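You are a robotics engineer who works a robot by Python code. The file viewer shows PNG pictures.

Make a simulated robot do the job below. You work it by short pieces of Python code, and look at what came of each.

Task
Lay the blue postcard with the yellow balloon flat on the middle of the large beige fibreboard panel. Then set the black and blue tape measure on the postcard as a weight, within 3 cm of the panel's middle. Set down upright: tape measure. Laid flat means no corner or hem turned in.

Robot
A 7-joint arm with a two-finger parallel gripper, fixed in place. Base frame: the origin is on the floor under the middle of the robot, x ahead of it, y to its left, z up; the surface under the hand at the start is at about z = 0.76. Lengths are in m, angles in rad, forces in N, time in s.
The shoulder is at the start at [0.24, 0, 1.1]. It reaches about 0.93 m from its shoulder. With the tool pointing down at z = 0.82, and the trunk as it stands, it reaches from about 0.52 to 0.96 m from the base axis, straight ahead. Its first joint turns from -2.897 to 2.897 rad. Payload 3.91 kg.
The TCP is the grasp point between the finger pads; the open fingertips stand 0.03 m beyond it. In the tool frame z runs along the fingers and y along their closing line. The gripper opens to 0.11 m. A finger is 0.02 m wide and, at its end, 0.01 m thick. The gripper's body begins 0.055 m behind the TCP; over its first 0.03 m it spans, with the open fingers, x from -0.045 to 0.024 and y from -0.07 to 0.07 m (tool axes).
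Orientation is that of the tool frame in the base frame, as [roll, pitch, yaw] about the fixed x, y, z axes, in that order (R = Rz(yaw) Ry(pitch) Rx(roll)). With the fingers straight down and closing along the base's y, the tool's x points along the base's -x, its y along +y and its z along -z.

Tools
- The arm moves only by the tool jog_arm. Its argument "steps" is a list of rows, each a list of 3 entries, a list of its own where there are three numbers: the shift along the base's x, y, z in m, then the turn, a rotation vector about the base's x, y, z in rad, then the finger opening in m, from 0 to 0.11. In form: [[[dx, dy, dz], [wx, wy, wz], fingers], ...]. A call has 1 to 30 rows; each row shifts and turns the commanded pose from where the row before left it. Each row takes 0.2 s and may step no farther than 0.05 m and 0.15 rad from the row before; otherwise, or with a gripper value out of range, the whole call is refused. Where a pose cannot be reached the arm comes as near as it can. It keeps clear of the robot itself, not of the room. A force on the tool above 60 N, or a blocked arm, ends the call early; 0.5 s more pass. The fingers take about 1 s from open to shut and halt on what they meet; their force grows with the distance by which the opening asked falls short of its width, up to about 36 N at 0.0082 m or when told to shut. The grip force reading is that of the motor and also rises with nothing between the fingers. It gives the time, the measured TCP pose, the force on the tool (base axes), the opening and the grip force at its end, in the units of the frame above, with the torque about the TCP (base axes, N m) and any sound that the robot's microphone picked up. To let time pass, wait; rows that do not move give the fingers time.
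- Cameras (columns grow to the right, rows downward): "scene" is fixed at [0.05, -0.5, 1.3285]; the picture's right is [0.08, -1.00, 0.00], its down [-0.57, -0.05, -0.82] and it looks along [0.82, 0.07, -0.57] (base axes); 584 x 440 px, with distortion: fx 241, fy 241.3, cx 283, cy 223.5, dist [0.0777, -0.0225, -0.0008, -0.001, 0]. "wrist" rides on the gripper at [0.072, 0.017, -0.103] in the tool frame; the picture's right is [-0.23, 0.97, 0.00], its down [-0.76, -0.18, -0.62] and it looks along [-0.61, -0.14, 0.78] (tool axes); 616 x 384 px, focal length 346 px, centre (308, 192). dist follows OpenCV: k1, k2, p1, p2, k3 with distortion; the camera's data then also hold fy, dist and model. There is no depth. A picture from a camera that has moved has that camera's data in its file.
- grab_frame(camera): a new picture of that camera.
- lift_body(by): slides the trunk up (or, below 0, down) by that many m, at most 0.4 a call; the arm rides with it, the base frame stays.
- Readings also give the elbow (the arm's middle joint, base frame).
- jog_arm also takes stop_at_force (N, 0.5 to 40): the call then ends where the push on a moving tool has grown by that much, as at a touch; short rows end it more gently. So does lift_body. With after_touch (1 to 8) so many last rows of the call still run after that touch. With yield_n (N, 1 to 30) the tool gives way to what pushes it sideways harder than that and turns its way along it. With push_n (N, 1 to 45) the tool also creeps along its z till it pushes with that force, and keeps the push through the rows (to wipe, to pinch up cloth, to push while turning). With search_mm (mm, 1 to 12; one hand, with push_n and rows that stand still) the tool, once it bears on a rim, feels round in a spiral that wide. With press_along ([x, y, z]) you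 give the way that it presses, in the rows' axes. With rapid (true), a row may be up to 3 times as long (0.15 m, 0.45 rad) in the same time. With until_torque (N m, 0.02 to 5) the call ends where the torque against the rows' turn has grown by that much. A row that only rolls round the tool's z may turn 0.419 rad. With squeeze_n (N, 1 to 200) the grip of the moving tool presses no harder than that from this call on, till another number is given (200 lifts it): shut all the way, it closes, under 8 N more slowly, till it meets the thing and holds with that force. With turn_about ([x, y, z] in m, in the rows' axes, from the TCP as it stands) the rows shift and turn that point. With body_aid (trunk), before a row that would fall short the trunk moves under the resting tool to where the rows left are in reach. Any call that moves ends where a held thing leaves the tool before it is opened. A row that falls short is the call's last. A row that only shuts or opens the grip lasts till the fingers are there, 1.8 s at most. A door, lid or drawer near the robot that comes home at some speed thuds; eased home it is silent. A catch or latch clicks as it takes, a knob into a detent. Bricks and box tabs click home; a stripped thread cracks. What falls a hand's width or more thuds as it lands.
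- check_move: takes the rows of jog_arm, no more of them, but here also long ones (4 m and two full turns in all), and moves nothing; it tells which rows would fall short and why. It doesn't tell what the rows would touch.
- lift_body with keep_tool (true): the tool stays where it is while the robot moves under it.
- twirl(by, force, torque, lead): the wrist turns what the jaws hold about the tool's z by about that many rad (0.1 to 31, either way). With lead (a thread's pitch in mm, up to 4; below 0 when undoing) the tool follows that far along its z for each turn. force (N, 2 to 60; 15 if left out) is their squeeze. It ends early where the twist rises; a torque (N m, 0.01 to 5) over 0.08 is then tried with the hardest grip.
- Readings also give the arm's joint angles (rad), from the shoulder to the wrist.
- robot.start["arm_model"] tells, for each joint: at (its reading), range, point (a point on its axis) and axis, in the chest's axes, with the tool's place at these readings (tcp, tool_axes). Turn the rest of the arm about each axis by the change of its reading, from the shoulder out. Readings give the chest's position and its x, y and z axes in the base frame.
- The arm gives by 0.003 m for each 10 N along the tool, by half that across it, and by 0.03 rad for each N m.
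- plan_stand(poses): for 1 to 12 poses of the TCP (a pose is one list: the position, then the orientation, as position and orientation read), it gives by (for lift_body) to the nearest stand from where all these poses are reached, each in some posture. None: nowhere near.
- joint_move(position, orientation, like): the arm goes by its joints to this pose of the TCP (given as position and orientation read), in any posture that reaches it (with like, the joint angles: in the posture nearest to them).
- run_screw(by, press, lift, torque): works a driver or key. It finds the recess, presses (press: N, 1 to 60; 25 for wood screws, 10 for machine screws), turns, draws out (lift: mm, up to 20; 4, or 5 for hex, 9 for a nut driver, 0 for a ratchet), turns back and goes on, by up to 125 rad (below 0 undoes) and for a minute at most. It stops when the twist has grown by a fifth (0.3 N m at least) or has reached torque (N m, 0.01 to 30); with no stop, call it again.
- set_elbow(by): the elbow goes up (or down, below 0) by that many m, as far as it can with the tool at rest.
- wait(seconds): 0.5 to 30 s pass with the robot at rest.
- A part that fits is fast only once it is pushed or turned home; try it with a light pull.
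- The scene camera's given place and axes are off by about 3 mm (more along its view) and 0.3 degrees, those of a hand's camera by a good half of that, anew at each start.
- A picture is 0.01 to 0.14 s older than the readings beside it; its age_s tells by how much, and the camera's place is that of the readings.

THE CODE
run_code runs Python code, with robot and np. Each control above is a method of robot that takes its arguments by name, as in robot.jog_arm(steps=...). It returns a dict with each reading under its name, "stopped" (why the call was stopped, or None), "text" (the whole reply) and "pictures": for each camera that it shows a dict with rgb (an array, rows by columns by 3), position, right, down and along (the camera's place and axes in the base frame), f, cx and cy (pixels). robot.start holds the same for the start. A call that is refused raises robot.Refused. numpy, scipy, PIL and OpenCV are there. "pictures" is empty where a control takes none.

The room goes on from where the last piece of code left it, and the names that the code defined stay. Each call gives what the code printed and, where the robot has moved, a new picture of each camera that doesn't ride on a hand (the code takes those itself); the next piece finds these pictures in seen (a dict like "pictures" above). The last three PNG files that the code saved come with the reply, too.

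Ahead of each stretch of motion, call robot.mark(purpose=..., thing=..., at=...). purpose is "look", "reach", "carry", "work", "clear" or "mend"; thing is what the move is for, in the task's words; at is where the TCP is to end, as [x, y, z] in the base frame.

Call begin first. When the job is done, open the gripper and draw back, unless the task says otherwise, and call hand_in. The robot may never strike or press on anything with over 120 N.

Request:
begin()

```text
The code runs in /workdir/runs/start0.
clock: 0.0
position: [0.5104, -0.4292, 1.0839]
orientation: [3.141, 0.001, -3.14]
contact_force: [0.1, -0.7, -0.3]
ft_torque: [0.0, 0.0, 0.05]
finger_gap: 0.1098
grasp_force: 0.1
joint angles: [0.133, 1.895, 1.379, 1.648, 1.229, 1.726, 1.304]
elbow: [0.5717, -0.0769, 1.2212]
trunk travel left (down, up): [-0.615, 0.067]
chest position: [0.1404, 0.001, 1.1003]
chest axes: [[1.0, 0.0, 0.0], [0.0, 1.0, 0.0], [0.0, 0.0, 1.0]]
at 0 s; pictures: scene
```

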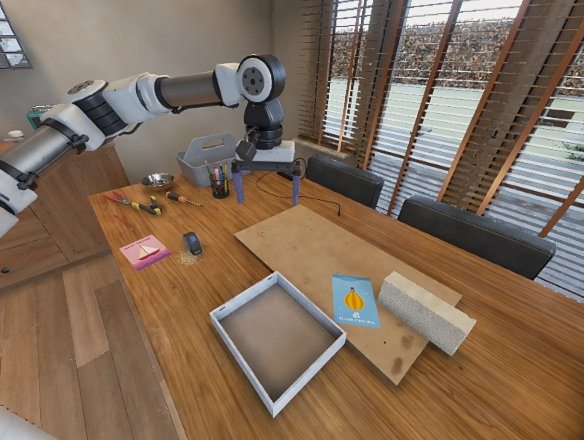

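```python
from PIL import Image
import cv2
print(robot.start.keys())
print(robot.start['text'])
print(robot.start['arm_model'])
s=robot.grab_frame(camera='scene'); w=robot.grab_frame(camera='wrist')
S=s['pictures']['scene']; W=w['pictures']['wrist']
for P in (S,W):
    print({k:v for k,v in P.items() if k!='rgb'})
Image.fromarray(S['rgb']).resize((584*3,440*3),Image.LANCZOS).save('s.png')
Image.fromarray(W['rgb']).resize((616*2,384*2),Image.LANCZOS).save('w.png')
```

```text
dict_keys(['stopped', 'text', 'clock', 'position', 'orientation', 'contact_force', 'ft_torque', 'finger_gap', 'grasp_force', 'joint angles', 'elbow', 'trunk travel left (down, up)', 'chest position', 'chest axes', 'pictures', 'arm_model'])
clock: 0.0
position: [0.5104, -0.4292, 1.0839]
orientation: [3.141, 0.001, -3.14]
contact_force: [0.1, -0.7, -0.3]
ft_torque: [0.0, 0.0, 0.05]
finger_gap: 0.1098
grasp_force: 0.1
joint angles: [0.133, 1.895, 1.379, 1.648, 1.229, 1.726, 1.304]
elbow: [0.5717, -0.0769, 1.2212]
trunk travel left (down, up): [-0.615, 0.067]
chest position: [0.1404, 0.001, 1.1003]
chest axes: [[1.0, 0.0, 0.0], [0.0, 1.0, 0.0], [0.0, 0.0, 1.0]]
{'at': [0.13177, 1.89543, 1.37933, 1.64811, 1.22801, 1.72631, 1.30341], 'range': [[-2.86234, 2.86234], [-1.15192, 2.16421], [-2.56563, 2.56563], [0.03491, 2.56563], [-2.86234, 2.86234], [-2.00713, 2.00713], [-3.00197, 3.00197]], 'point': [[0.1, 0.0, 0.1], [0.1, 0.0, 0.0], [0.2015, -0.0135, 0.0344], [0.4316, -0.0789, 0.1212], [0.434, -0.1957, 0.1508], [0.3701, -0.4289, 0.1888], [0.3701, -0.4289, 0.1188]], 'axis': [[0.0, 0.0, -1.0], [-0.1314, -0.9913, 0.0], [0.9396, -0.1246, 0.3189], [0.2854, -0.2298, -0.9305], [-0.2611, -0.9528, 0.1552], [0.9644, -0.2643, -0.0002], [-0.0002, -0.0003, -1.0]], 'slides': [False, False, False, False, False, False, False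], 'tcp': [0.37, -0.429, -0.0162], 'tool_axes': [[-1.0, 0.0001, 0.0002], [0.0001, 1.0, -0.0003], [-0.0002, -0.0003, -1.0]]}
{'position': array([ 0.05  , -0.5   ,  1.3285]), 'right': array([ 0.0845, -0.9964,  0.    ]), 'down': array([-0.573 , -0.0486, -0.8181]), 'along': array([ 0.8152,  0.0692, -0.575 ]), 'f': 241.0, 'cx': 283.0, 'cy': 223.5, 'fy': 241.3, 'dist': array([ 0.0777, -0.0225, -0.0008, -0.001 ,  0.    ]), 'model': 'radial', 'age_s': 0.042}
{'position': array([ 0.4378, -0.413 ,  1.1872]), 'right': array([ 0.2275,  0.9738, -0.0012]), 'down': array([ 0.7624, -0.1774,  0.6223]), 'along': array([ 0.6057, -0.1424, -0.7829]), 'f': 346.1, 'cx': 308.0, 'cy': 192.0, 'age_s': 0.029}
at 0 s; pictures: s.png, w.png
```

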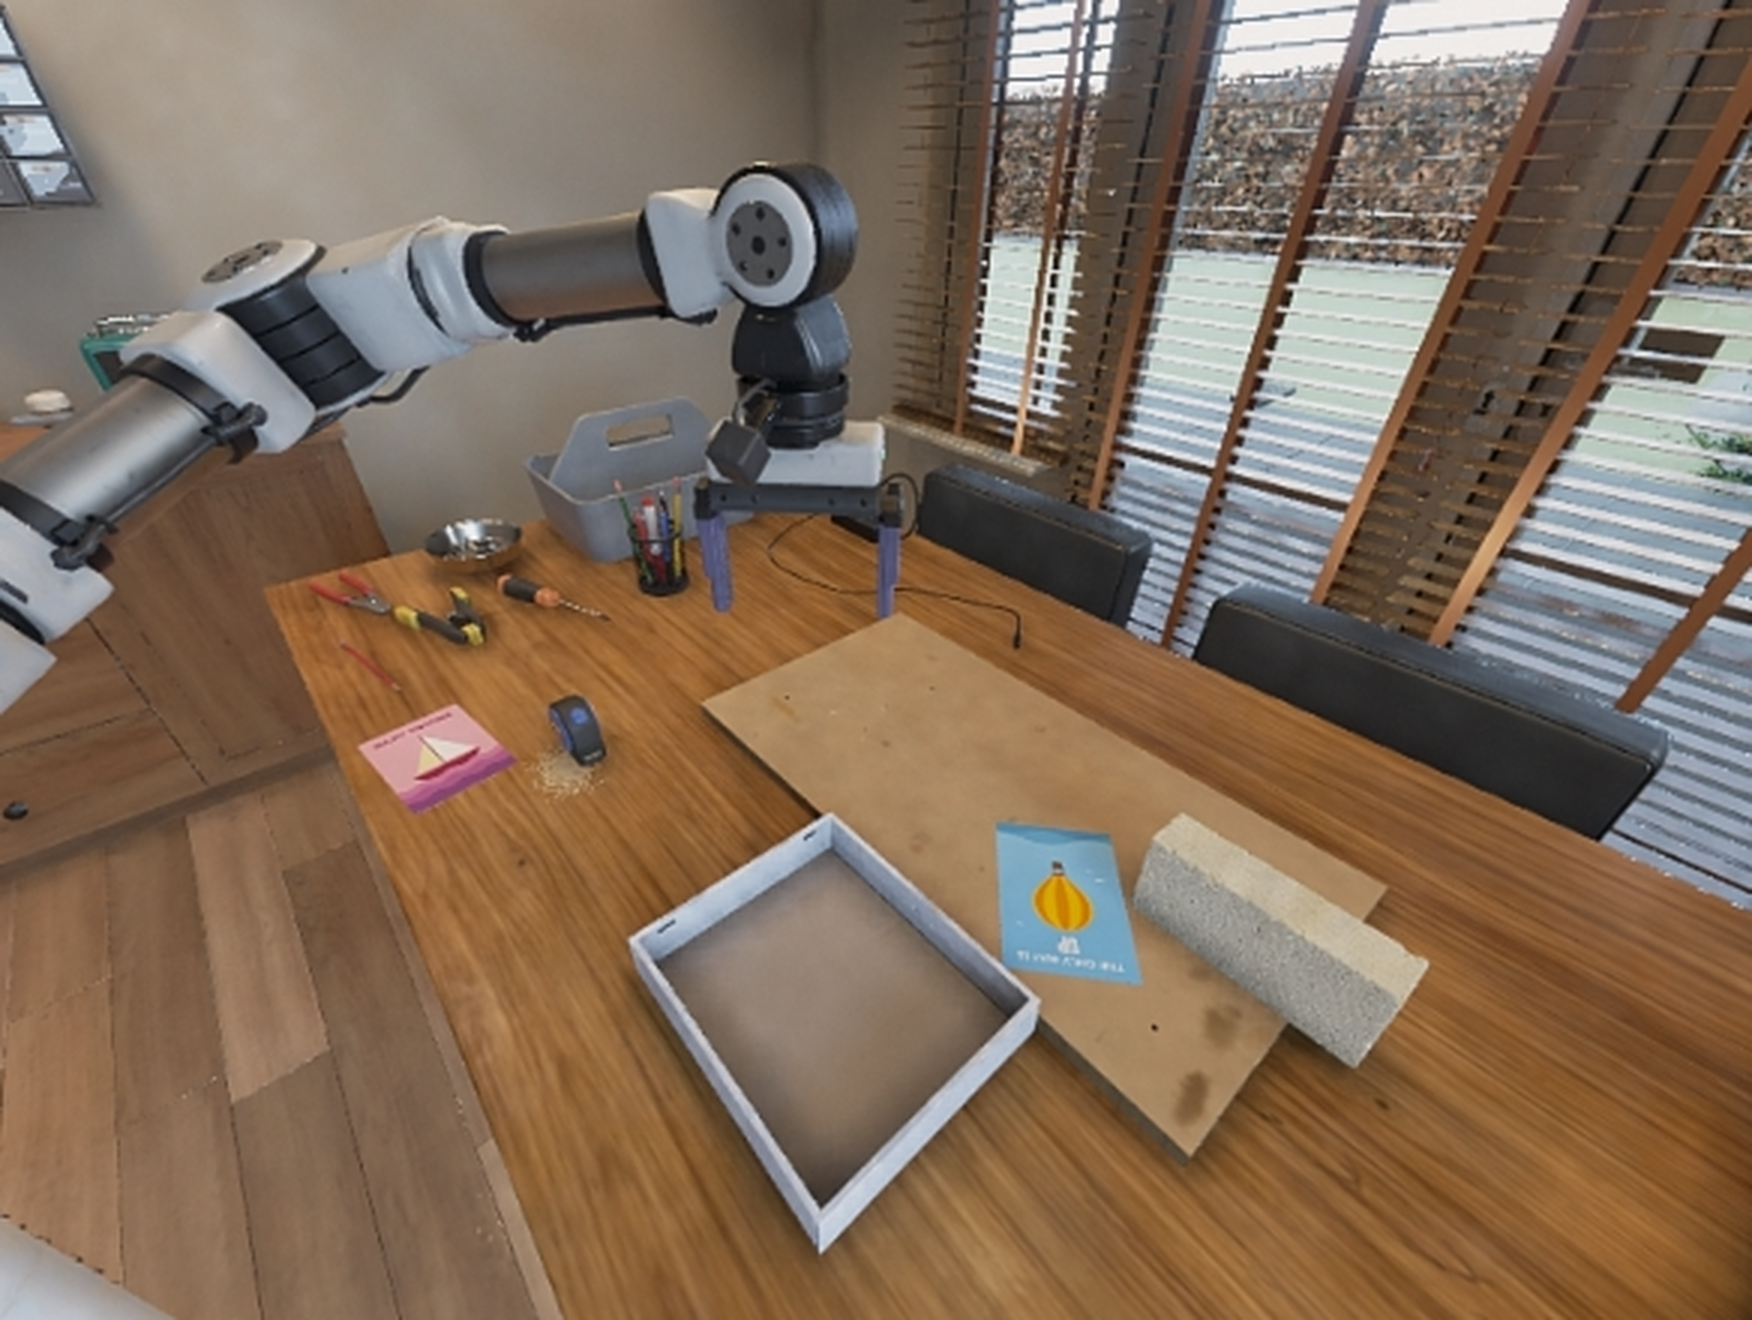

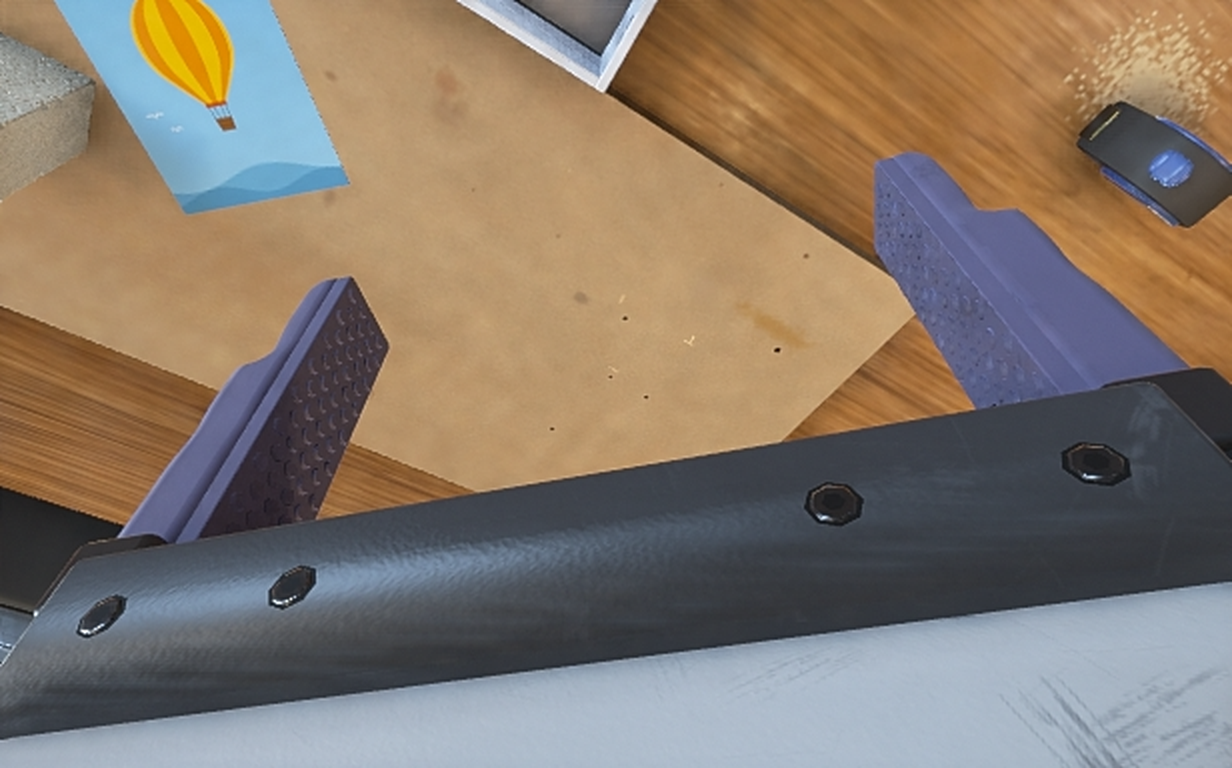

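```python
def ray(P,u,v):
    if 'dist' in P:
        K=np.array([[P['f'],0,P['cx']],[0,P['fy'],P['cy']],[0,0,1]])
        x,y=cv2.undistortPointsIter(np.array([[[u,v]]],float),K,P['dist'],None,None,(3,100,1e-9))[0,0]
    else:
        x=(u-P['cx'])/P['f'];y=(v-P['cy'])/P['f']
    d=P['along']+x*P['right']+y*P['down']
    return np.array(P['position']),d/np.linalg.norm(d)
def onz(P,u,v,z):
    o,d=ray(P,u,v); return o+d*(z-o[2])/d[2]
def proj(P,X):
    X=np.atleast_2d(X)-P['position']
    c=np.stack([X@P['right'],X@P['down'],X@P['along']],1)
    if 'dist' in P:
        K=np.array([[P['f'],0,P['cx']],[0,P['fy'],P['cy']],[0,0,1]])
        return cv2.projectPoints(c,np.zeros(3),np.zeros(3),K,P['dist'])[0][:,0]
    return np.stack([P['cx']+P['f']*c[:,0]/c[:,2],P['cy']+P['f']*c[:,1]/c[:,2]],1)
def tri(obs):
    A=np.zeros((3,3));b=np.zeros(3);rs=[ray(*o) for o in obs]
    for o,d in rs:
        M=np.eye(3)-np.outer(d,d);A+=M;b+=M@o
    X=np.linalg.solve(A,b)
    return X,[np.linalg.norm(np.cross(X-o,d)) for o,d in rs]
def avg(cam,n=6):
    ps=[robot.grab_frame(camera=cam)['pictures'][cam] for i in range(n)]
    P=dict(ps[-1]);P['rgb']=np.mean([p['rgb'] for p in ps],0).round().astype(np.uint8);return P
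def crop(P,x0,y0,x1,y1,k,name,pts=None,grid=10):
    im=cv2.resize(P['rgb'][y0:y1,x0:x1],None,fx=k,fy=k,interpolation=cv2.INTER_CUBIC)
    im=np.ascontiguousarray(im)
    for x in range((x0//grid+1)*grid,x1,grid):
        X=int((x-x0+.5)*k);cv2.line(im,(X,0),(X,8),(255,255,255),1);cv2.putText(im,str(x),(X-12,20),0,0.4,(255,255,255),1)
    for y in range((y0//grid+1)*grid,y1,grid):
        Y=int((y-y0+.5)*k);cv2.line(im,(0,Y),(8,Y),(255,255,255),1);cv2.putText(im,str(y),(10,Y+4),0,0.4,(255,255,255),1)
    if pts is not None:
        for u,v in pts:
            cv2.drawMarker(im,(int(round((u-x0+.5)*k)),int(round((v-y0+.5)*k))),(255,0,0),cv2.MARKER_CROSS,9,1)
    Image.fromarray(im).save(name)
S0=avg('scene');W0=avg('wrist')
crop(S0,320,255,485,395,8,'a.png')
crop(S0,165,190,325,290,8,'b.png')
crop(W0,500,0,616,130,8,'c.png')
```

```text
at 0 s; pictures: a.png, b.png, c.png
```

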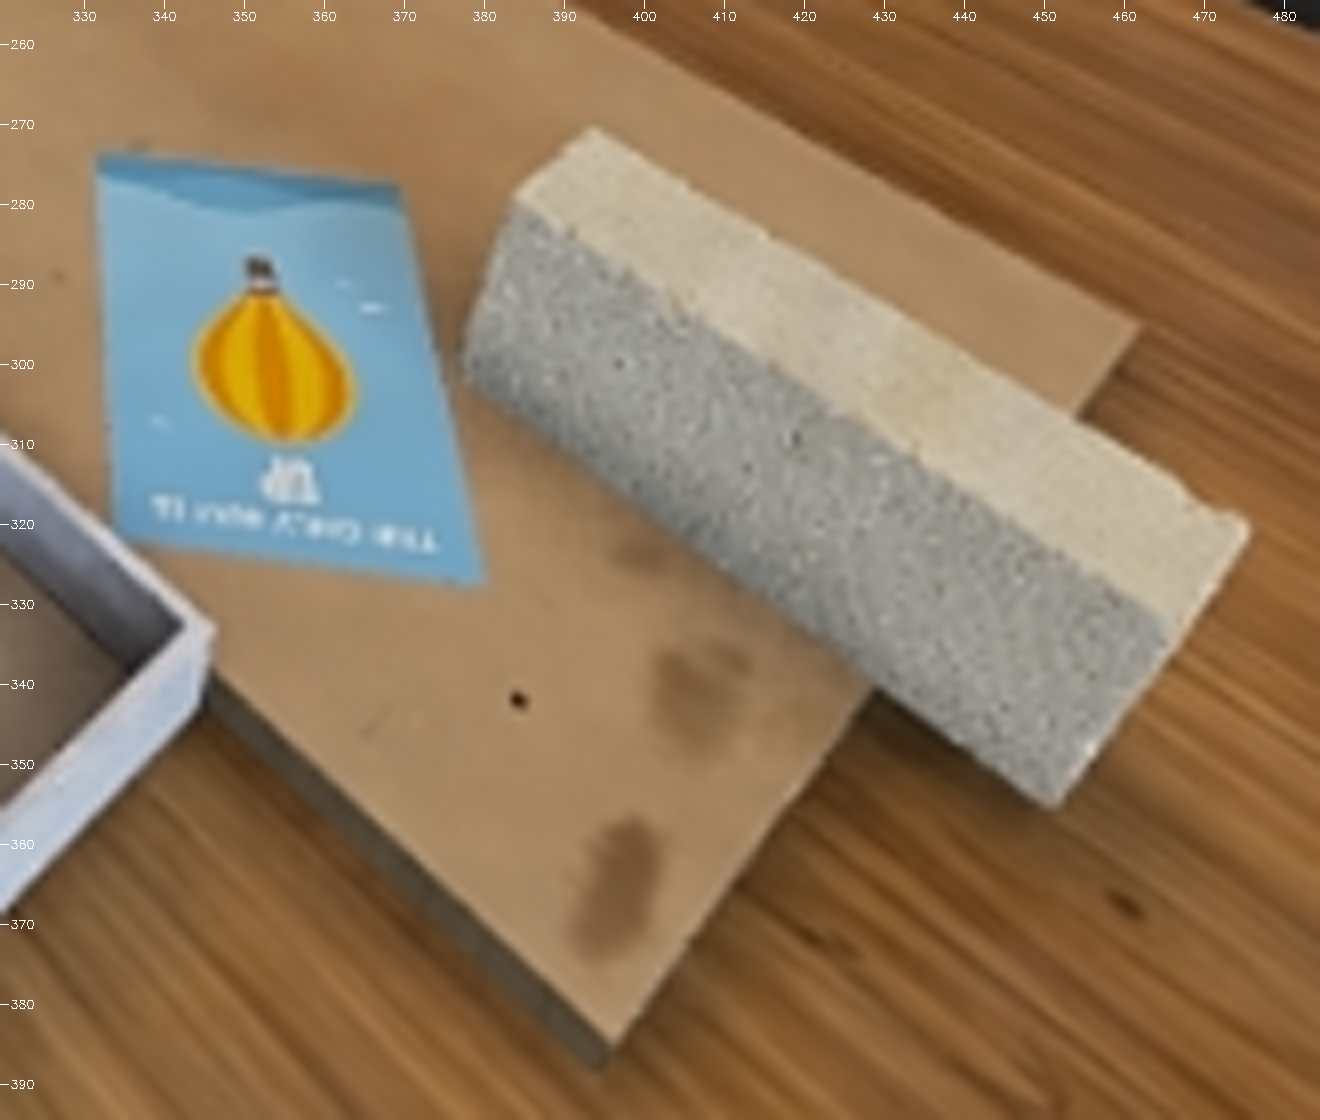

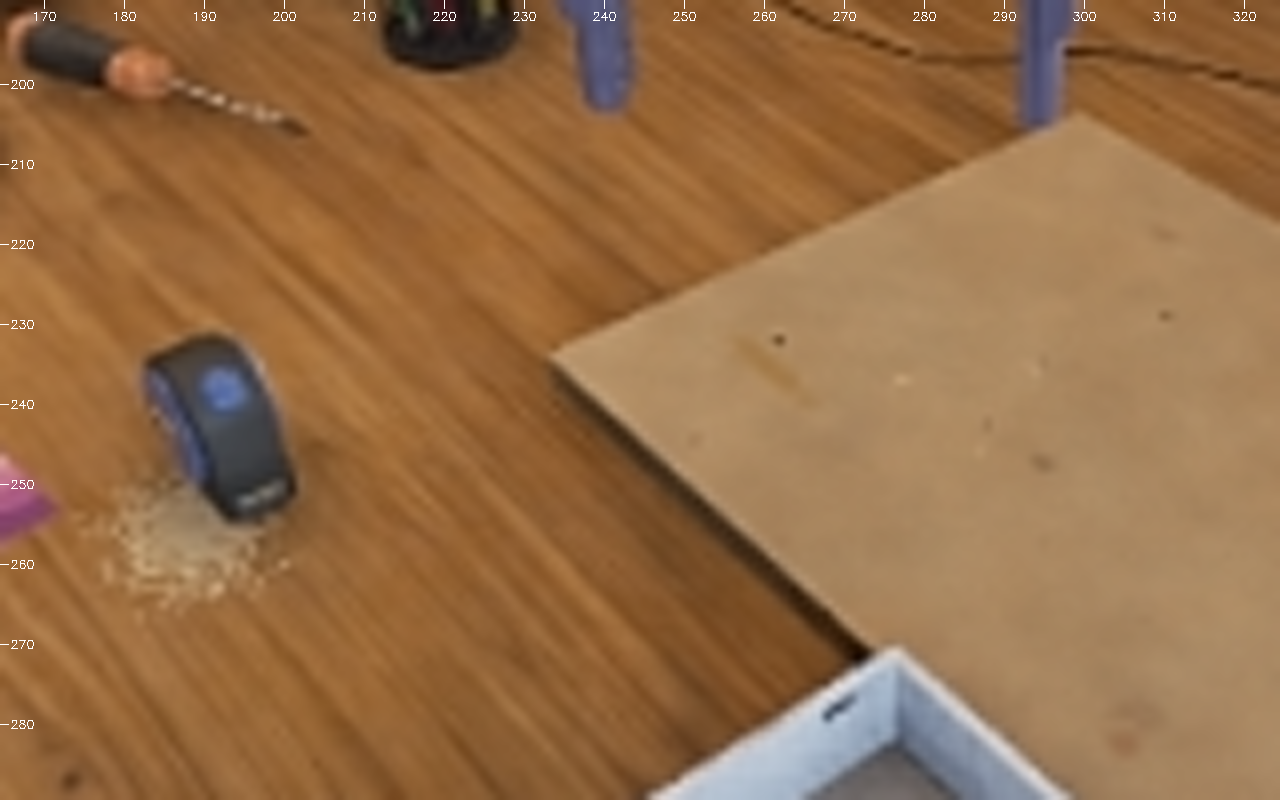

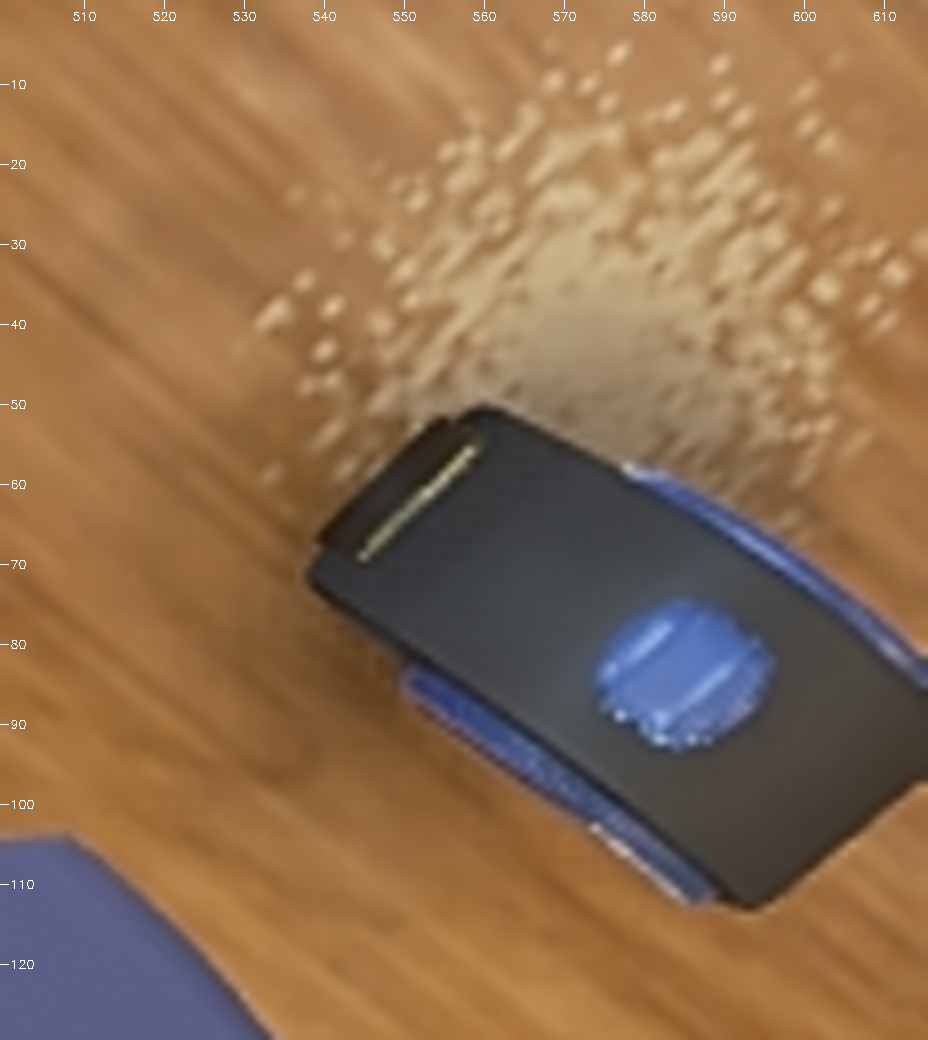

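```python
np.set_printoptions(precision=4,suppress=True)
A=lambda x,y:(320+x/8-.5,255+y/8-.5)
B=lambda x,y:(165+x/8-.5,190+y/8-.5)
C=lambda x,y:(500+x/8-.5,y/8-.5)
Wp=lambda x,y:(x/2-.5,y/2-.5)
for n,s_,w_ in [('card1',A(96,152),Wp(350,184)),('card2',A(401,185),Wp(187,214)),('dot',B(779,340),Wp(777,350)),('spot',B(1043,462),Wp(580,297)),('dot2',B(1165,316),Wp(552,429)),('tray',B(897,647),Wp(604,92)),('button',B(222,388),C(683,672)),('slot',B(260,494),C(418,503)),('dot3',B(693,440),Wp(806,256)),('blk',A(516,198),Wp(95,82))]:
    print(n,*tri([(S0,*s_),(W0,*w_)]))
for z in (0.755,0.76,0.765):
    pc=np.array([onz(S0,*p,z) for p in [B(549,356),B(1080,113),A(1141,324),A(612,1044)]])
    cc=np.array([onz(S0,*p,z) for p in [A(96,152),A(401,185),A(487,586),A(112,540)]])
    print(z,pc,pc.mean(0),np.linalg.norm(pc-np.roll(pc,1,0),axis=1))
    print(cc,cc.mean(0),np.linalg.norm(cc-np.roll(cc,1,0),axis=1))
```

```text
card1 [ 0.5565 -0.5997  0.8012] [np.float64(0.000251463513206163), np.float64(0.00025146351320631637)]
card2 [ 0.5531 -0.7067  0.7977] [np.float64(0.0008104974581627202), np.float64(0.0008104974581628343)]
dot [ 0.7206 -0.3697  0.8148] [np.float64(0.0014555828376621883), np.float64(0.0014555828376621146)]
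spot [ 0.6559 -0.4882  0.8082] [np.float64(0.00041753364105523574), np.float64(0.0004175336410552232)]
dot2 [ 0.7605 -0.5382  0.8085] [np.float64(0.0003685955738144254), np.float64(0.0003685955738144889)]
tray [ 0.5346 -0.4417  0.8226] [np.float64(0.0011371432906838743), np.float64(0.0011371432906837962)]
button [ 0.6333 -0.1631  0.8408] [np.float64(0.004053091189114317), np.float64(0.004053091189114334)]
slot [ 0.6247 -0.1721  0.7934] [np.float64(0.004012822293742943), np.float64(0.0040128222937429155)]
dot3 [ 0.6598 -0.344   0.8066] [np.float64(0.002766604114716719), np.float64(0.002766604114716692)]
blk [ 0.4772 -0.6945  0.855 ] [np.float64(0.0245208418195866), np.float64(0.024520841819586525)]
0.755 [[ 0.7761 -0.244   0.755 ]
 [ 1.0307 -0.4943  0.755 ]
 [ 0.5544 -0.9676  0.755 ]
 [ 0.3014 -0.7147  0.755 ]] [ 0.6656 -0.6052  0.755 ] [0.6685 0.357  0.6714 0.3577]
[[ 0.6006 -0.6082  0.755 ]
 [ 0.5944 -0.7242  0.755 ]
 [ 0.4275 -0.7152  0.755 ]
 [ 0.4316 -0.5992  0.755 ]] [ 0.5136 -0.6617  0.755 ] [0.1692 0.1161 0.1672 0.116 ]
0.76 [[ 0.7698 -0.2463  0.76  ]
 [ 1.0221 -0.4944  0.76  ]
 [ 0.55   -0.9635  0.76  ]
 [ 0.2992 -0.7129  0.76  ]] [ 0.6603 -0.6042  0.76  ] [0.6627 0.3539 0.6656 0.3546]
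[[ 0.5958 -0.6073  0.76  ]
 [ 0.5897 -0.7222  0.76  ]
 [ 0.4242 -0.7133  0.76  ]
 [ 0.4283 -0.5984  0.76  ]] [ 0.5095 -0.6603  0.76  ] [0.1678 0.1151 0.1657 0.115 ]
0.765 [[ 0.7634 -0.2485  0.765 ]
 [ 1.0136 -0.4944  0.765 ]
 [ 0.5456 -0.9594  0.765 ]
 [ 0.297  -0.711   0.765 ]] [ 0.6549 -0.6033  0.765 ] [0.6568 0.3508 0.6597 0.3515]
[[ 0.591  -0.6063  0.765 ]
 [ 0.5849 -0.7203  0.765 ]
 [ 0.4209 -0.7114  0.765 ]
 [ 0.425  -0.5975  0.765 ]] [ 0.5055 -0.6589  0.765 ] [0.1663 0.1141 0.1643 0.114 ]
at 0 s; pictures: none, as the robot has not moved
```

```python
def ortho(P,z,x0,x1,y0,y1,res=0.001):
    xs=np.arange(x1,x0,-res);ys=np.arange(y1,y0,-res)
    X,Y=np.meshgrid(xs,ys,indexing='ij')
    uv=proj(P,np.stack([X.ravel(),Y.ravel(),np.full(X.size,z)],1)).reshape(*X.shape,2).astype(np.float32)
    return cv2.remap(P['rgb'],uv[...,0],uv[...,1],cv2.INTER_CUBIC)
a=ortho(S0,0.80,0.2,1.0,-1.0,0.0);b=ortho(W0,0.80,0.2,1.0,-1.0,0.0)
Image.fromarray(a).save('a.png');Image.fromarray(b).save('b.png')
for z in (0.78,0.79,0.80,0.81):
    pc=np.array([onz(S0,*p,z) for p in [B(549,356),B(1080,113),A(1141,324),A(612,1044)]])
    cc=np.array([onz(S0,*p,z) for p in [A(96,152),A(401,185),A(487,586),A(112,540)]])
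    print(z,pc.mean(0),np.linalg.norm(pc-np.roll(pc,1,0),axis=1),cc.mean(0),np.linalg.norm(cc-np.roll(cc,1,0),axis=1))
    print('  wrist card',onz(W0,*Wp(350,184),z),onz(W0,*Wp(187,214),z),cc[:2].ravel())
def height(P,base,top,z):
    X=onz(P,*base,z);hs=np.arange(-0.1,0.15,0.0005)
    e=np.linalg.norm(proj(P,X+np.outer(hs,[0,0,1]))-np.array(top),axis=1);return X,hs[e.argmin()],e.min()
print('panel thick',height(S0,A(612,1044),A(600,1072),0.80))
print('block',height(S0,A(462,375),A(516,198),0.80),height(S0,A(1055,810),A(1172,636),0.80))
print('tips',proj(S0,[[0.5104,-0.4292+0.06,1.0539],[0.5104,-0.4292-0.06,1.0539]]),B(607,110),B(1040,126))
print('tips w',proj(W0,[[0.5004,-0.4292+0.055,1.0539],[0.5204,-0.4292+0.055,1.0539],[0.5004,-0.4292-0.055,1.0539],[0.5204,-0.4292-0.055,1.0539]])*2+1)
print(robot.check_move(steps=[[[-0.03,-0.22,-0.15],[0,0,0],0.05],[[0,0,-0.10],[0,0,0],0.05],[[0.14,0.052,0],[0,0,0],0.05]])['text'])
print(robot.plan_stand(poses=[[0.617,-0.597,0.83,3.1416,0,3.1416],[0.63,-0.60,0.83,3.1416,0,3.1416],[0.48,-0.65,0.83,3.1416,0,3.1416]])['text'])
```

```text
0.78 [ 0.6388 -0.6006  0.78  ] [0.6393 0.3415 0.6422 0.3421] [ 0.4933 -0.6547  0.78  ] [0.1619 0.1111 0.1599 0.111 ]
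  wrist card [ 0.5632 -0.6102  0.78  ] [ 0.5579 -0.7191  0.78  ] [ 0.5766 -0.6035  0.78    0.5707 -0.7144  0.78  ]
0.79 [ 0.6281 -0.5987  0.79  ] [0.6277 0.3352 0.6304 0.3359] [ 0.4853 -0.6518  0.79  ] [0.1589 0.109  0.157  0.1089]
  wrist card [ 0.5601 -0.6054  0.79  ] [ 0.555  -0.7116  0.79  ] [ 0.567  -0.6016  0.79    0.5612 -0.7105  0.79  ]
0.8 [ 0.6173 -0.5969  0.8   ] [0.616  0.329  0.6187 0.3296] [ 0.4772 -0.649   0.8   ] [0.156  0.107  0.1541 0.1069]
  wrist card [ 0.557  -0.6005  0.8   ] [ 0.552  -0.7041  0.8   ] [ 0.5574 -0.5997  0.8     0.5517 -0.7066  0.8   ]
0.81 [ 0.6066 -0.5951  0.81  ] [0.6044 0.3228 0.607  0.3234] [ 0.4691 -0.6462  0.81  ] [0.153  0.105  0.1511 0.1049]
  wrist card [ 0.5539 -0.5957  0.81  ] [ 0.5491 -0.6965  0.81  ] [ 0.5478 -0.5978  0.81    0.5422 -0.7027  0.81  ]
panel thick (array([ 0.2817, -0.6979,  0.8   ]), np.float64(-0.01399999999999993), np.float64(0.38949021938975426))
block (array([ 0.4714, -0.7088,  0.8   ]), np.float64(0.08200000000000016), np.float64(0.7132190220061297)) (array([ 0.3497, -0.8284,  0.8   ]), np.float64(0.07750000000000015), np.float64(1.3660918852799169))
tips [[242.2291 203.1745]
 [295.7084 205.5533]] (240.375, 203.25) (294.5, 205.25)
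tips w [[881.1447 171.8542]
 [880.8066 260.0992]
 [367.5208 282.3824]
 [405.0318 354.0882]]
every row is in reach
by: None
at 0 s; pictures: scene, a.png, b.png
```

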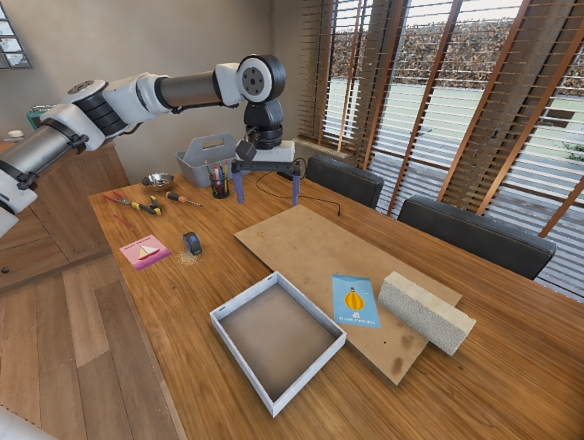

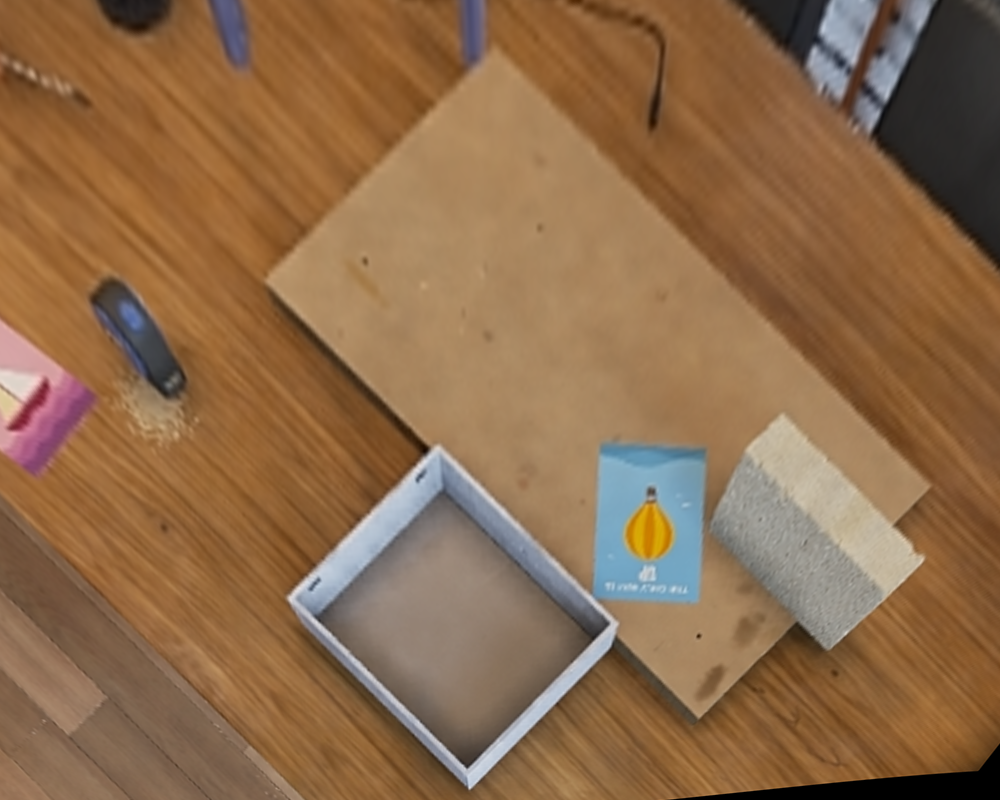

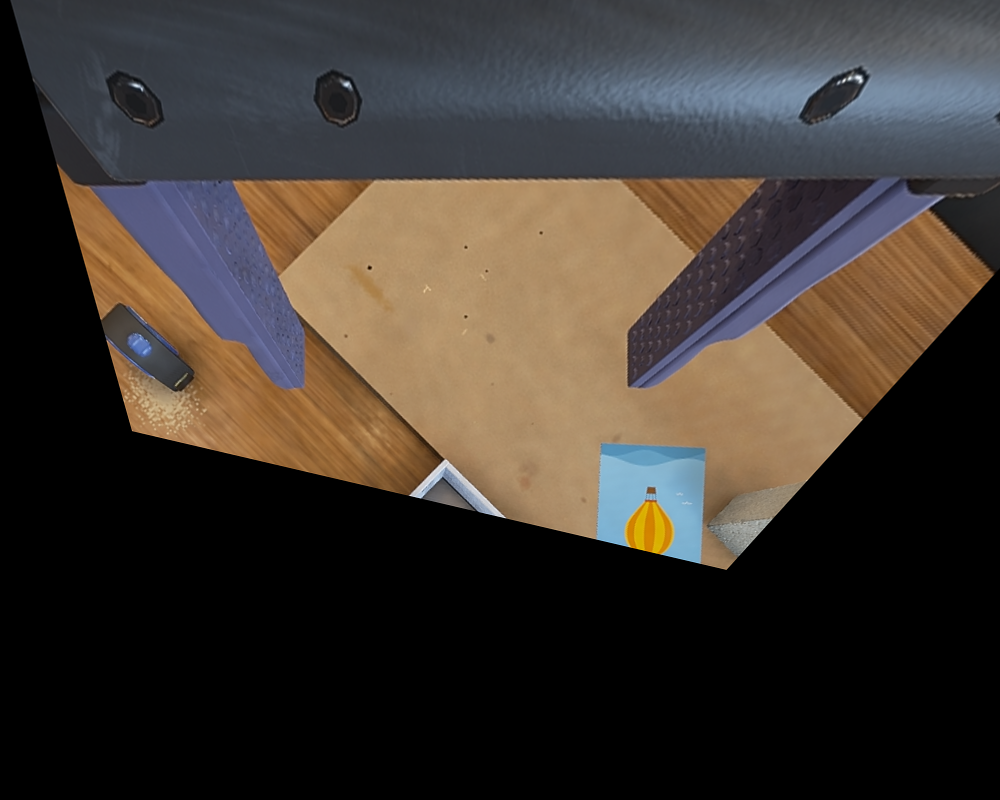

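```python
from scipy.spatial.transform import Rotation as Ro, Slerp
from math import comb
R0=Ro.from_matrix(np.diag([-1.,1,-1]))
def ori(yaw,tilt): return Ro.from_euler('z',yaw,degrees=True)*Ro.from_euler('y',-tilt,degrees=True)*R0
last=robot.start
def pose(): return np.array(last['position']),Ro.from_euler('xyz',last['orientation'])
def rows(ctrl,R1,g0,g1,vmax=0.04,wmax=0.13,rspan=(0,1),gspan=(0,0.8),nmin=4):
    p0,Ra=pose();P=np.array([p0]+list(ctrl));m=len(P)-1
    t=np.linspace(0,1,400)
    c=sum(comb(m,i)*((1-t)**(m-i)*t**i)[:,None]*P[i] for i in range(m+1))
    L=np.r_[0,np.cumsum(np.linalg.norm(np.diff(c,axis=0),axis=1))];L/=L[-1]
    rv=(R1*Ra.inv()).as_rotvec() if R1 is not None else np.zeros(3)
    for n in range(nmin,31):
        u=np.linspace(0,1,n+1);s=u*u*(3-2*u)
        p=np.stack([np.interp(s,L,c[:,k]) for k in range(3)],1)
        r=np.clip((s-rspan[0])/(rspan[1]-rspan[0]),0,1)
        g=g0+(g1-g0)*np.clip((u-gspan[0])/(gspan[1]-gspan[0]),0,1)
        dp=np.diff(p,axis=0);dr=np.diff(r)[:,None]*rv
        if np.linalg.norm(dp,axis=1).max()<=vmax and np.linalg.norm(dr,axis=1).max()<=wmax: break
    return [[dp[i].tolist(),dr[i].tolist(),float(g[i+1])] for i in range(n)]
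def jog(st,**k):
    global last
    last=robot.jog_arm(steps=st,**k);print(last['text']);return last
Rc=ori(-62,20)
contact=np.array([0.477,-0.637,0.80])
tcp_c=contact-Rc.apply([0.01,0,0.03])
pre=tcp_c+[0,0,0.04]
st=rows([pre+[0,0.02,0.16],pre],Rc,0.11,0.04,rspan=(0,0.9))
print(len(st),pre)
chk=robot.check_move(steps=st+[[[0,0,-0.05],[0,0,0],0.04],[[0.145,0.052,0],[0,0,0],0.04]])['text'];print(chk)
if 'every row is in reach' in chk:
    robot.mark(purpose='reach',thing='blue postcard with the yellow balloon',at=tcp_c.tolist())
    jog(st)
    W1=avg('wrist');S1=avg('scene')
    crop(W1,0,0,616,384,2,'w.png',grid=50)
    crop(S1,240,190,490,400,5,'s.png',grid=20)
```

```text
15 [ 0.4766 -0.6362  0.8716]
every row is in reach
clock: 3.4
position: [0.4768, -0.6357, 0.8726]
orientation: [-3.141, 0.35, 2.058]
contact_force: [-0.1, -0.4, 0.8]
ft_torque: [0.01, -0.01, -0.05]
finger_gap: 0.04
grasp_force: 0.0
joint angles: [0.569, 1.604, 1.707, 1.335, 1.777, 1.213, 2.262]
elbow: [0.5253, -0.2217, 1.1059]
joints allow a turn about the tool's z of: [0.698, -5.76]
trunk travel left (down, up): [-0.615, 0.067]
chest position: [0.1404, 0.001, 1.1003]
chest axes: [[1.0, 0.0, -0.0001], [0.0, 1.0, -0.0001], [0.0001, 0.0001, 1.0]]
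at 3 s; pictures: scene, w.png, s.png
```

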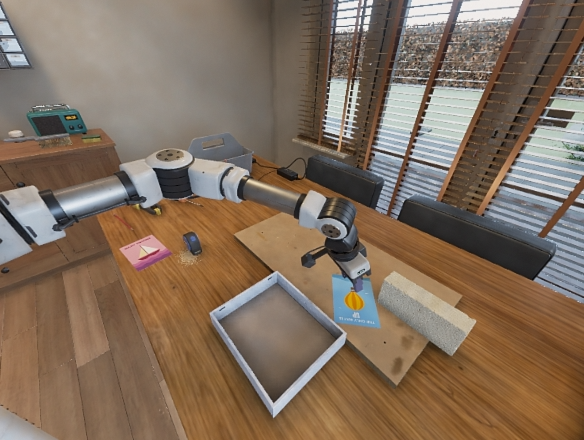

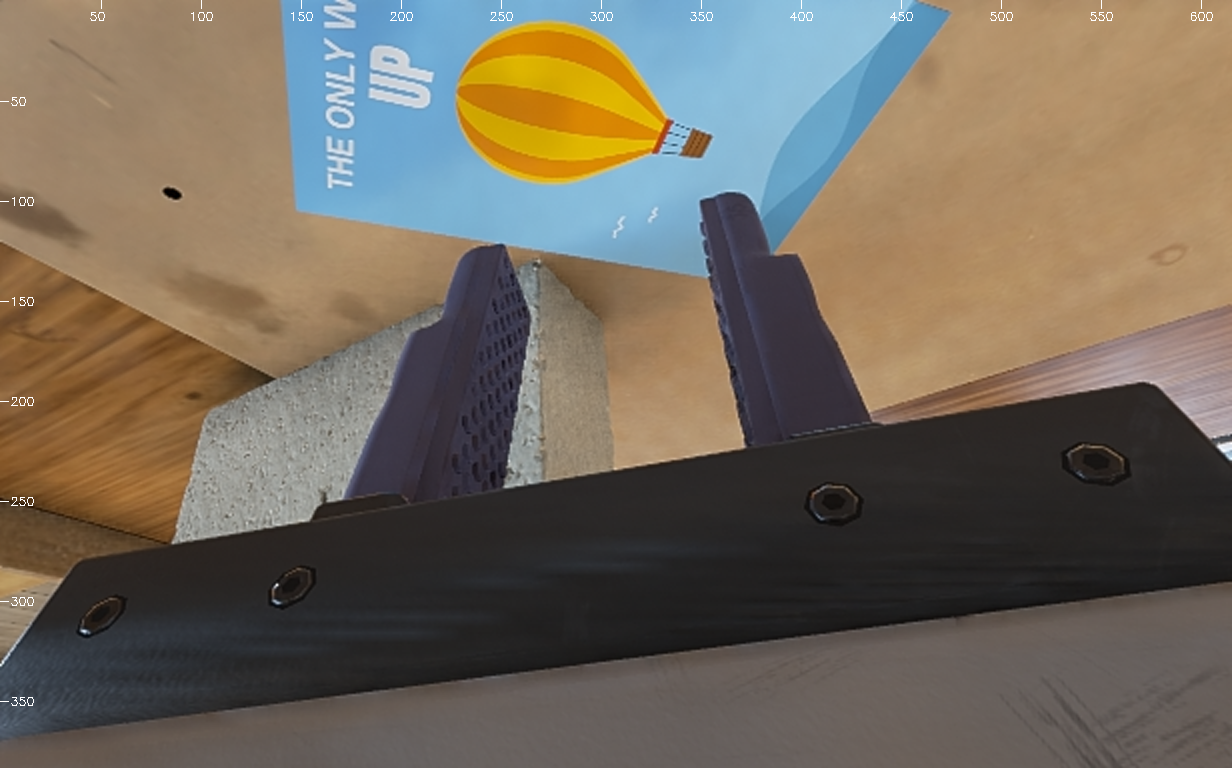

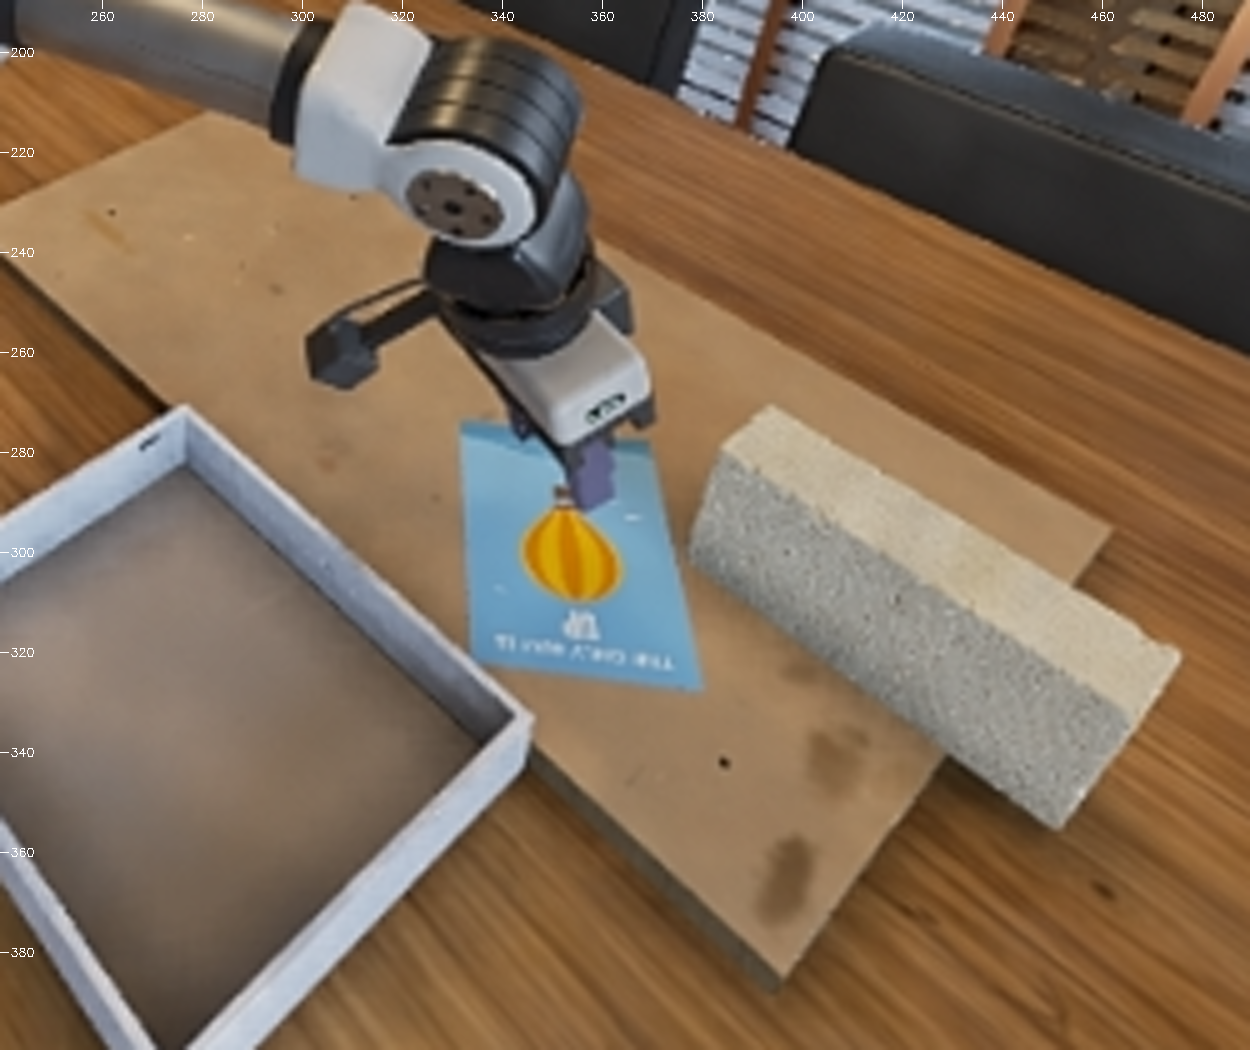

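```python
for n,o in [('card1',[(W0,*Wp(350,184)),(W1,*Wp(950,11))]),('card1 s',[(S0,*A(96,152)),(W1,*Wp(950,11))]),('basket',[(W0,*Wp(227,124)),(W1,*Wp(697,143))]),('bird',[(W0,*Wp(154,116)),(W1,*Wp(619,226))]),('card3',[(S0,*A(487,586)),(W1,*Wp(296,210))]),('dot',[(S0,*A(518,700)),(W1,*Wp(172,193))]),('blk',[(S0,*A(462,375)),(W1,*Wp(535,258))]),('blk2',[(S0,*A(1055,810)),(W1,*Wp(207,410))])]:
    print(n,*tri(o))
```

```text
card1 [ 0.5621 -0.6072  0.7818] [np.float64(0.0019384434367949465), np.float64(0.0019384434367946696)]
card1 s [ 0.5427 -0.5954  0.8115] [np.float64(0.003205099018007935), np.float64(0.0032050990180079457)]
basket [ 0.5153 -0.6625  0.7764] [np.float64(0.0024477788766443854), np.float64(0.0024477788766443524)]
bird [ 0.5041 -0.7087  0.7667] [np.float64(0.0024558792528993506), np.float64(0.002455879252899523)]
card3 [ 0.4043 -0.7012  0.7875] [np.float64(0.002039012723754624), np.float64(0.0020390127237546263)]
dot [ 0.3715 -0.7019  0.7861] [np.float64(0.0015681755524918472), np.float64(0.0015681755524918923)]
blk [ 0.4778 -0.7111  0.7868] [np.float64(0.003745852159321654), np.float64(0.0037458521593216956)]
blk2 [ 0.3559 -0.8355  0.7835] [np.float64(0.003436653349009888), np.float64(0.0034366533490098297)]
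at 3 s; pictures: none, as the robot has not moved
```

```python
from scipy.optimize import least_squares
def adj(P,e):
    M=np.stack([P['right'],P['down'],P['along']],1)
    M2=M@Ro.from_rotvec(e[3:6]).as_matrix()
    Q=dict(P);Q['position']=P['position']+M@e[:3];Q['right'],Q['down'],Q['along']=M2.T;return Q
plane=[[(W0,*Wp(350,184)),(W1,*Wp(950,11)),(S0,*A(96,152))],
 [(W0,*Wp(187,214)),(S0,*A(401,185))],
 [(W0,*Wp(227,124)),(W1,*Wp(697,143)),(S0,*A(259,266))],
 [(W0,*Wp(154,116)),(W1,*Wp(619,226)),(S0,*A(372,307))],
 [(W0,*Wp(177,129)),(W1,*Wp(654,214)),(S0,*A(345,285))],
 [(S0,*A(487,586)),(W1,*Wp(296,210))],[(S0,*A(518,700)),(W1,*Wp(172,193))],
 [(S0,*A(1055,810)),(W1,*Wp(207,410))],
 [(S0,*B(779,340)),(W0,*Wp(777,350))],[(S0,*B(1043,462)),(W0,*Wp(580,297))],[(S0,*B(1165,316)),(W0,*Wp(552,429))],[(S0,*B(693,440)),(W0,*Wp(806,256))],[(S0,*B(902,379)),(W0,*Wp(689,341))]]
def ba(plane,zk=None,free=[]):
    X0=[onz(*o[0],0.785)[:2] for o in plane];F0=[tri(o)[0] for o in free]
    def res(x):
        es,ew,z=x[:6],x[6:12],x[12];r=[]
        for i,o in enumerate(plane+free):
            X=np.r_[x[13+2*i:15+2*i],z] if i<len(plane) else x[13+2*len(plane)+3*(i-len(plane)):][:3]
            for P,u,v in o:
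                sc='dist' in P
                r+=list((proj(adj(P,es if sc else ew),X)[0]-[u,v])/(0.4 if sc else 0.8))
        r+=list(es/np.array([.003,.003,.005,.005,.005,.005]))+list(ew/np.array([.002,.002,.003,.003,.003,.003]))
        if zk: r.append((z-zk)/0.001)
        return np.array(r)
    s=least_squares(res,np.r_[np.zeros(12),0.785,np.ravel(X0),np.ravel(F0)],x_scale=0.003)
    cov=np.linalg.inv(s.jac.T@s.jac)
    print('es',s.x[:6],'ew',s.x[6:12],'z',s.x[12],'+-',cov[12,12]**.5,'cost',s.cost);print(np.round(s.fun,1))
    return s.x
x=ba(plane);es,ew,zp=x[:6],x[6:12],x[12]
Sa=adj(S0,es)
PC=[B(549,356),B(1080,113),A(1141,324),A(612,1044)];CC=[A(96,152),A(401,185),A(487,586),A(112,540)]
pc=np.array([onz(Sa,*p,zp) for p in PC]);cc=np.array([onz(Sa,*p,zp) for p in CC])
print(pc.mean(0),np.linalg.norm(pc-np.roll(pc,1,0),axis=1),cc.mean(0),np.linalg.norm(cc-np.roll(cc,1,0),axis=1))
```

```text
es [ 0.0031  0.0029 -0.0058 -0.0058  0.0031 -0.0015] ew [ 0.0016  0.002   0.0022 -0.0029  0.0015  0.0009] z 0.7764797812653925 +- 0.002516834052029755 cost 8.251477463893515
[-0.1 -0.1  0.2  0.   0.1  0.3 -0.7  0.2 -0.8 -0.1  0.2 -0.   0.1  0.2
 -0.2  0.5  1.  -0.3 -0.   0.   1.   0.2  0.5  0.1 -0.3 -0.2  0.6 -0.6
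  0.4  0.1  0.1 -0.3  0.3 -0.3 -0.1 -0.2 -0.5  0.3 -0.   0.9 -0.5  0.3
 -0.3  0.3 -0.1  0.4 -0.   0.3 -0.1 -0.4 -0.2 -0.2  0.2 -0.3  0.1 -0.2
 -0.2 -0.2 -0.1 -0.1  1.   1.  -1.2 -1.2  0.6 -0.3  0.8  1.   0.7 -1.
  0.5  0.3]
[ 0.6303 -0.6083  0.7765] [0.639  0.3408 0.6412 0.344 ] [ 0.4859 -0.6618  0.7765] [0.1619 0.1116 0.16   0.1117]
at 3 s; pictures: none, as the robot has not moved
```

```python
contact=np.array([0.486,-0.650,0.7765])
tcp_c=contact-Rc.apply([0.01,0,0.03])
robot.mark(purpose='reach',thing='blue postcard with the yellow balloon',at=tcp_c.tolist())
jog(rows([tcp_c+[0,0,0.03],tcp_c+[0,0,0.011]],None,0.04,0.04,vmax=0.02))
if last['stopped'] is None and np.linalg.norm(last['contact_force'])<2.5:
    jog([[[0,0,-0.002],[0,0,0],0.04]]*11,stop_at_force=3)
p,R=pose();print('tip',p+R.apply([0.01,0,0.03]))
W2=avg('wrist');S2=avg('scene')
crop(W2,0,0,616,384,2,'w.png',grid=50)
crop(S2,240,190,490,400,5,'s.png',grid=20)
```

```text
clock: 4.7
position: [0.4858, -0.6483, 0.8172]
orientation: [-3.14, 0.35, 2.058]
contact_force: [0.4, -0.3, 0.9]
ft_torque: [0.03, -0.01, 0.0]
finger_gap: 0.04
grasp_force: 0.0
joint angles: [0.618, 1.524, 1.756, 1.216, 1.813, 1.134, 2.304]
elbow: [0.5122, -0.2348, 1.0762]
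joints allow a turn about the tool's z of: [0.698, -5.76]
trunk travel left (down, up): [-0.615, 0.067]
chest position: [0.1404, 0.001, 1.1003]
chest axes: [[1.0, 0.0, 0.0], [0.0, 1.0, 0.0], [0.0, 0.0, 1.0]]
clock: 6.3
position: [0.4844, -0.649, 0.811]
orientation: [-3.141, 0.35, 2.058]
contact_force: [-0.6, -0.7, 2.2]
ft_torque: [0.01, 0.0, 0.0]
finger_gap: 0.04
grasp_force: 0.0
joint angles: [0.621, 1.517, 1.761, 1.215, 1.82, 1.127, 2.3]
elbow: [0.5131, -0.2357, 1.0749]
joints allow a turn about the tool's z of: [0.698, -5.76]
trunk travel left (down, up): [-0.615, 0.067]
chest position: [0.1404, 0.001, 1.1002]
chest axes: [[1.0, 0.0, 0.0], [0.0, 1.0, 0.0], [0.0, 0.0, 1.0]]
stopped in row 6: the force on the tool changed by as much as was asked; the commanded pose now lies on the row's line, as far along as the tool got
tip [ 0.4848 -0.6498  0.7794]
at 6 s; pictures: scene, w.png, s.png
```

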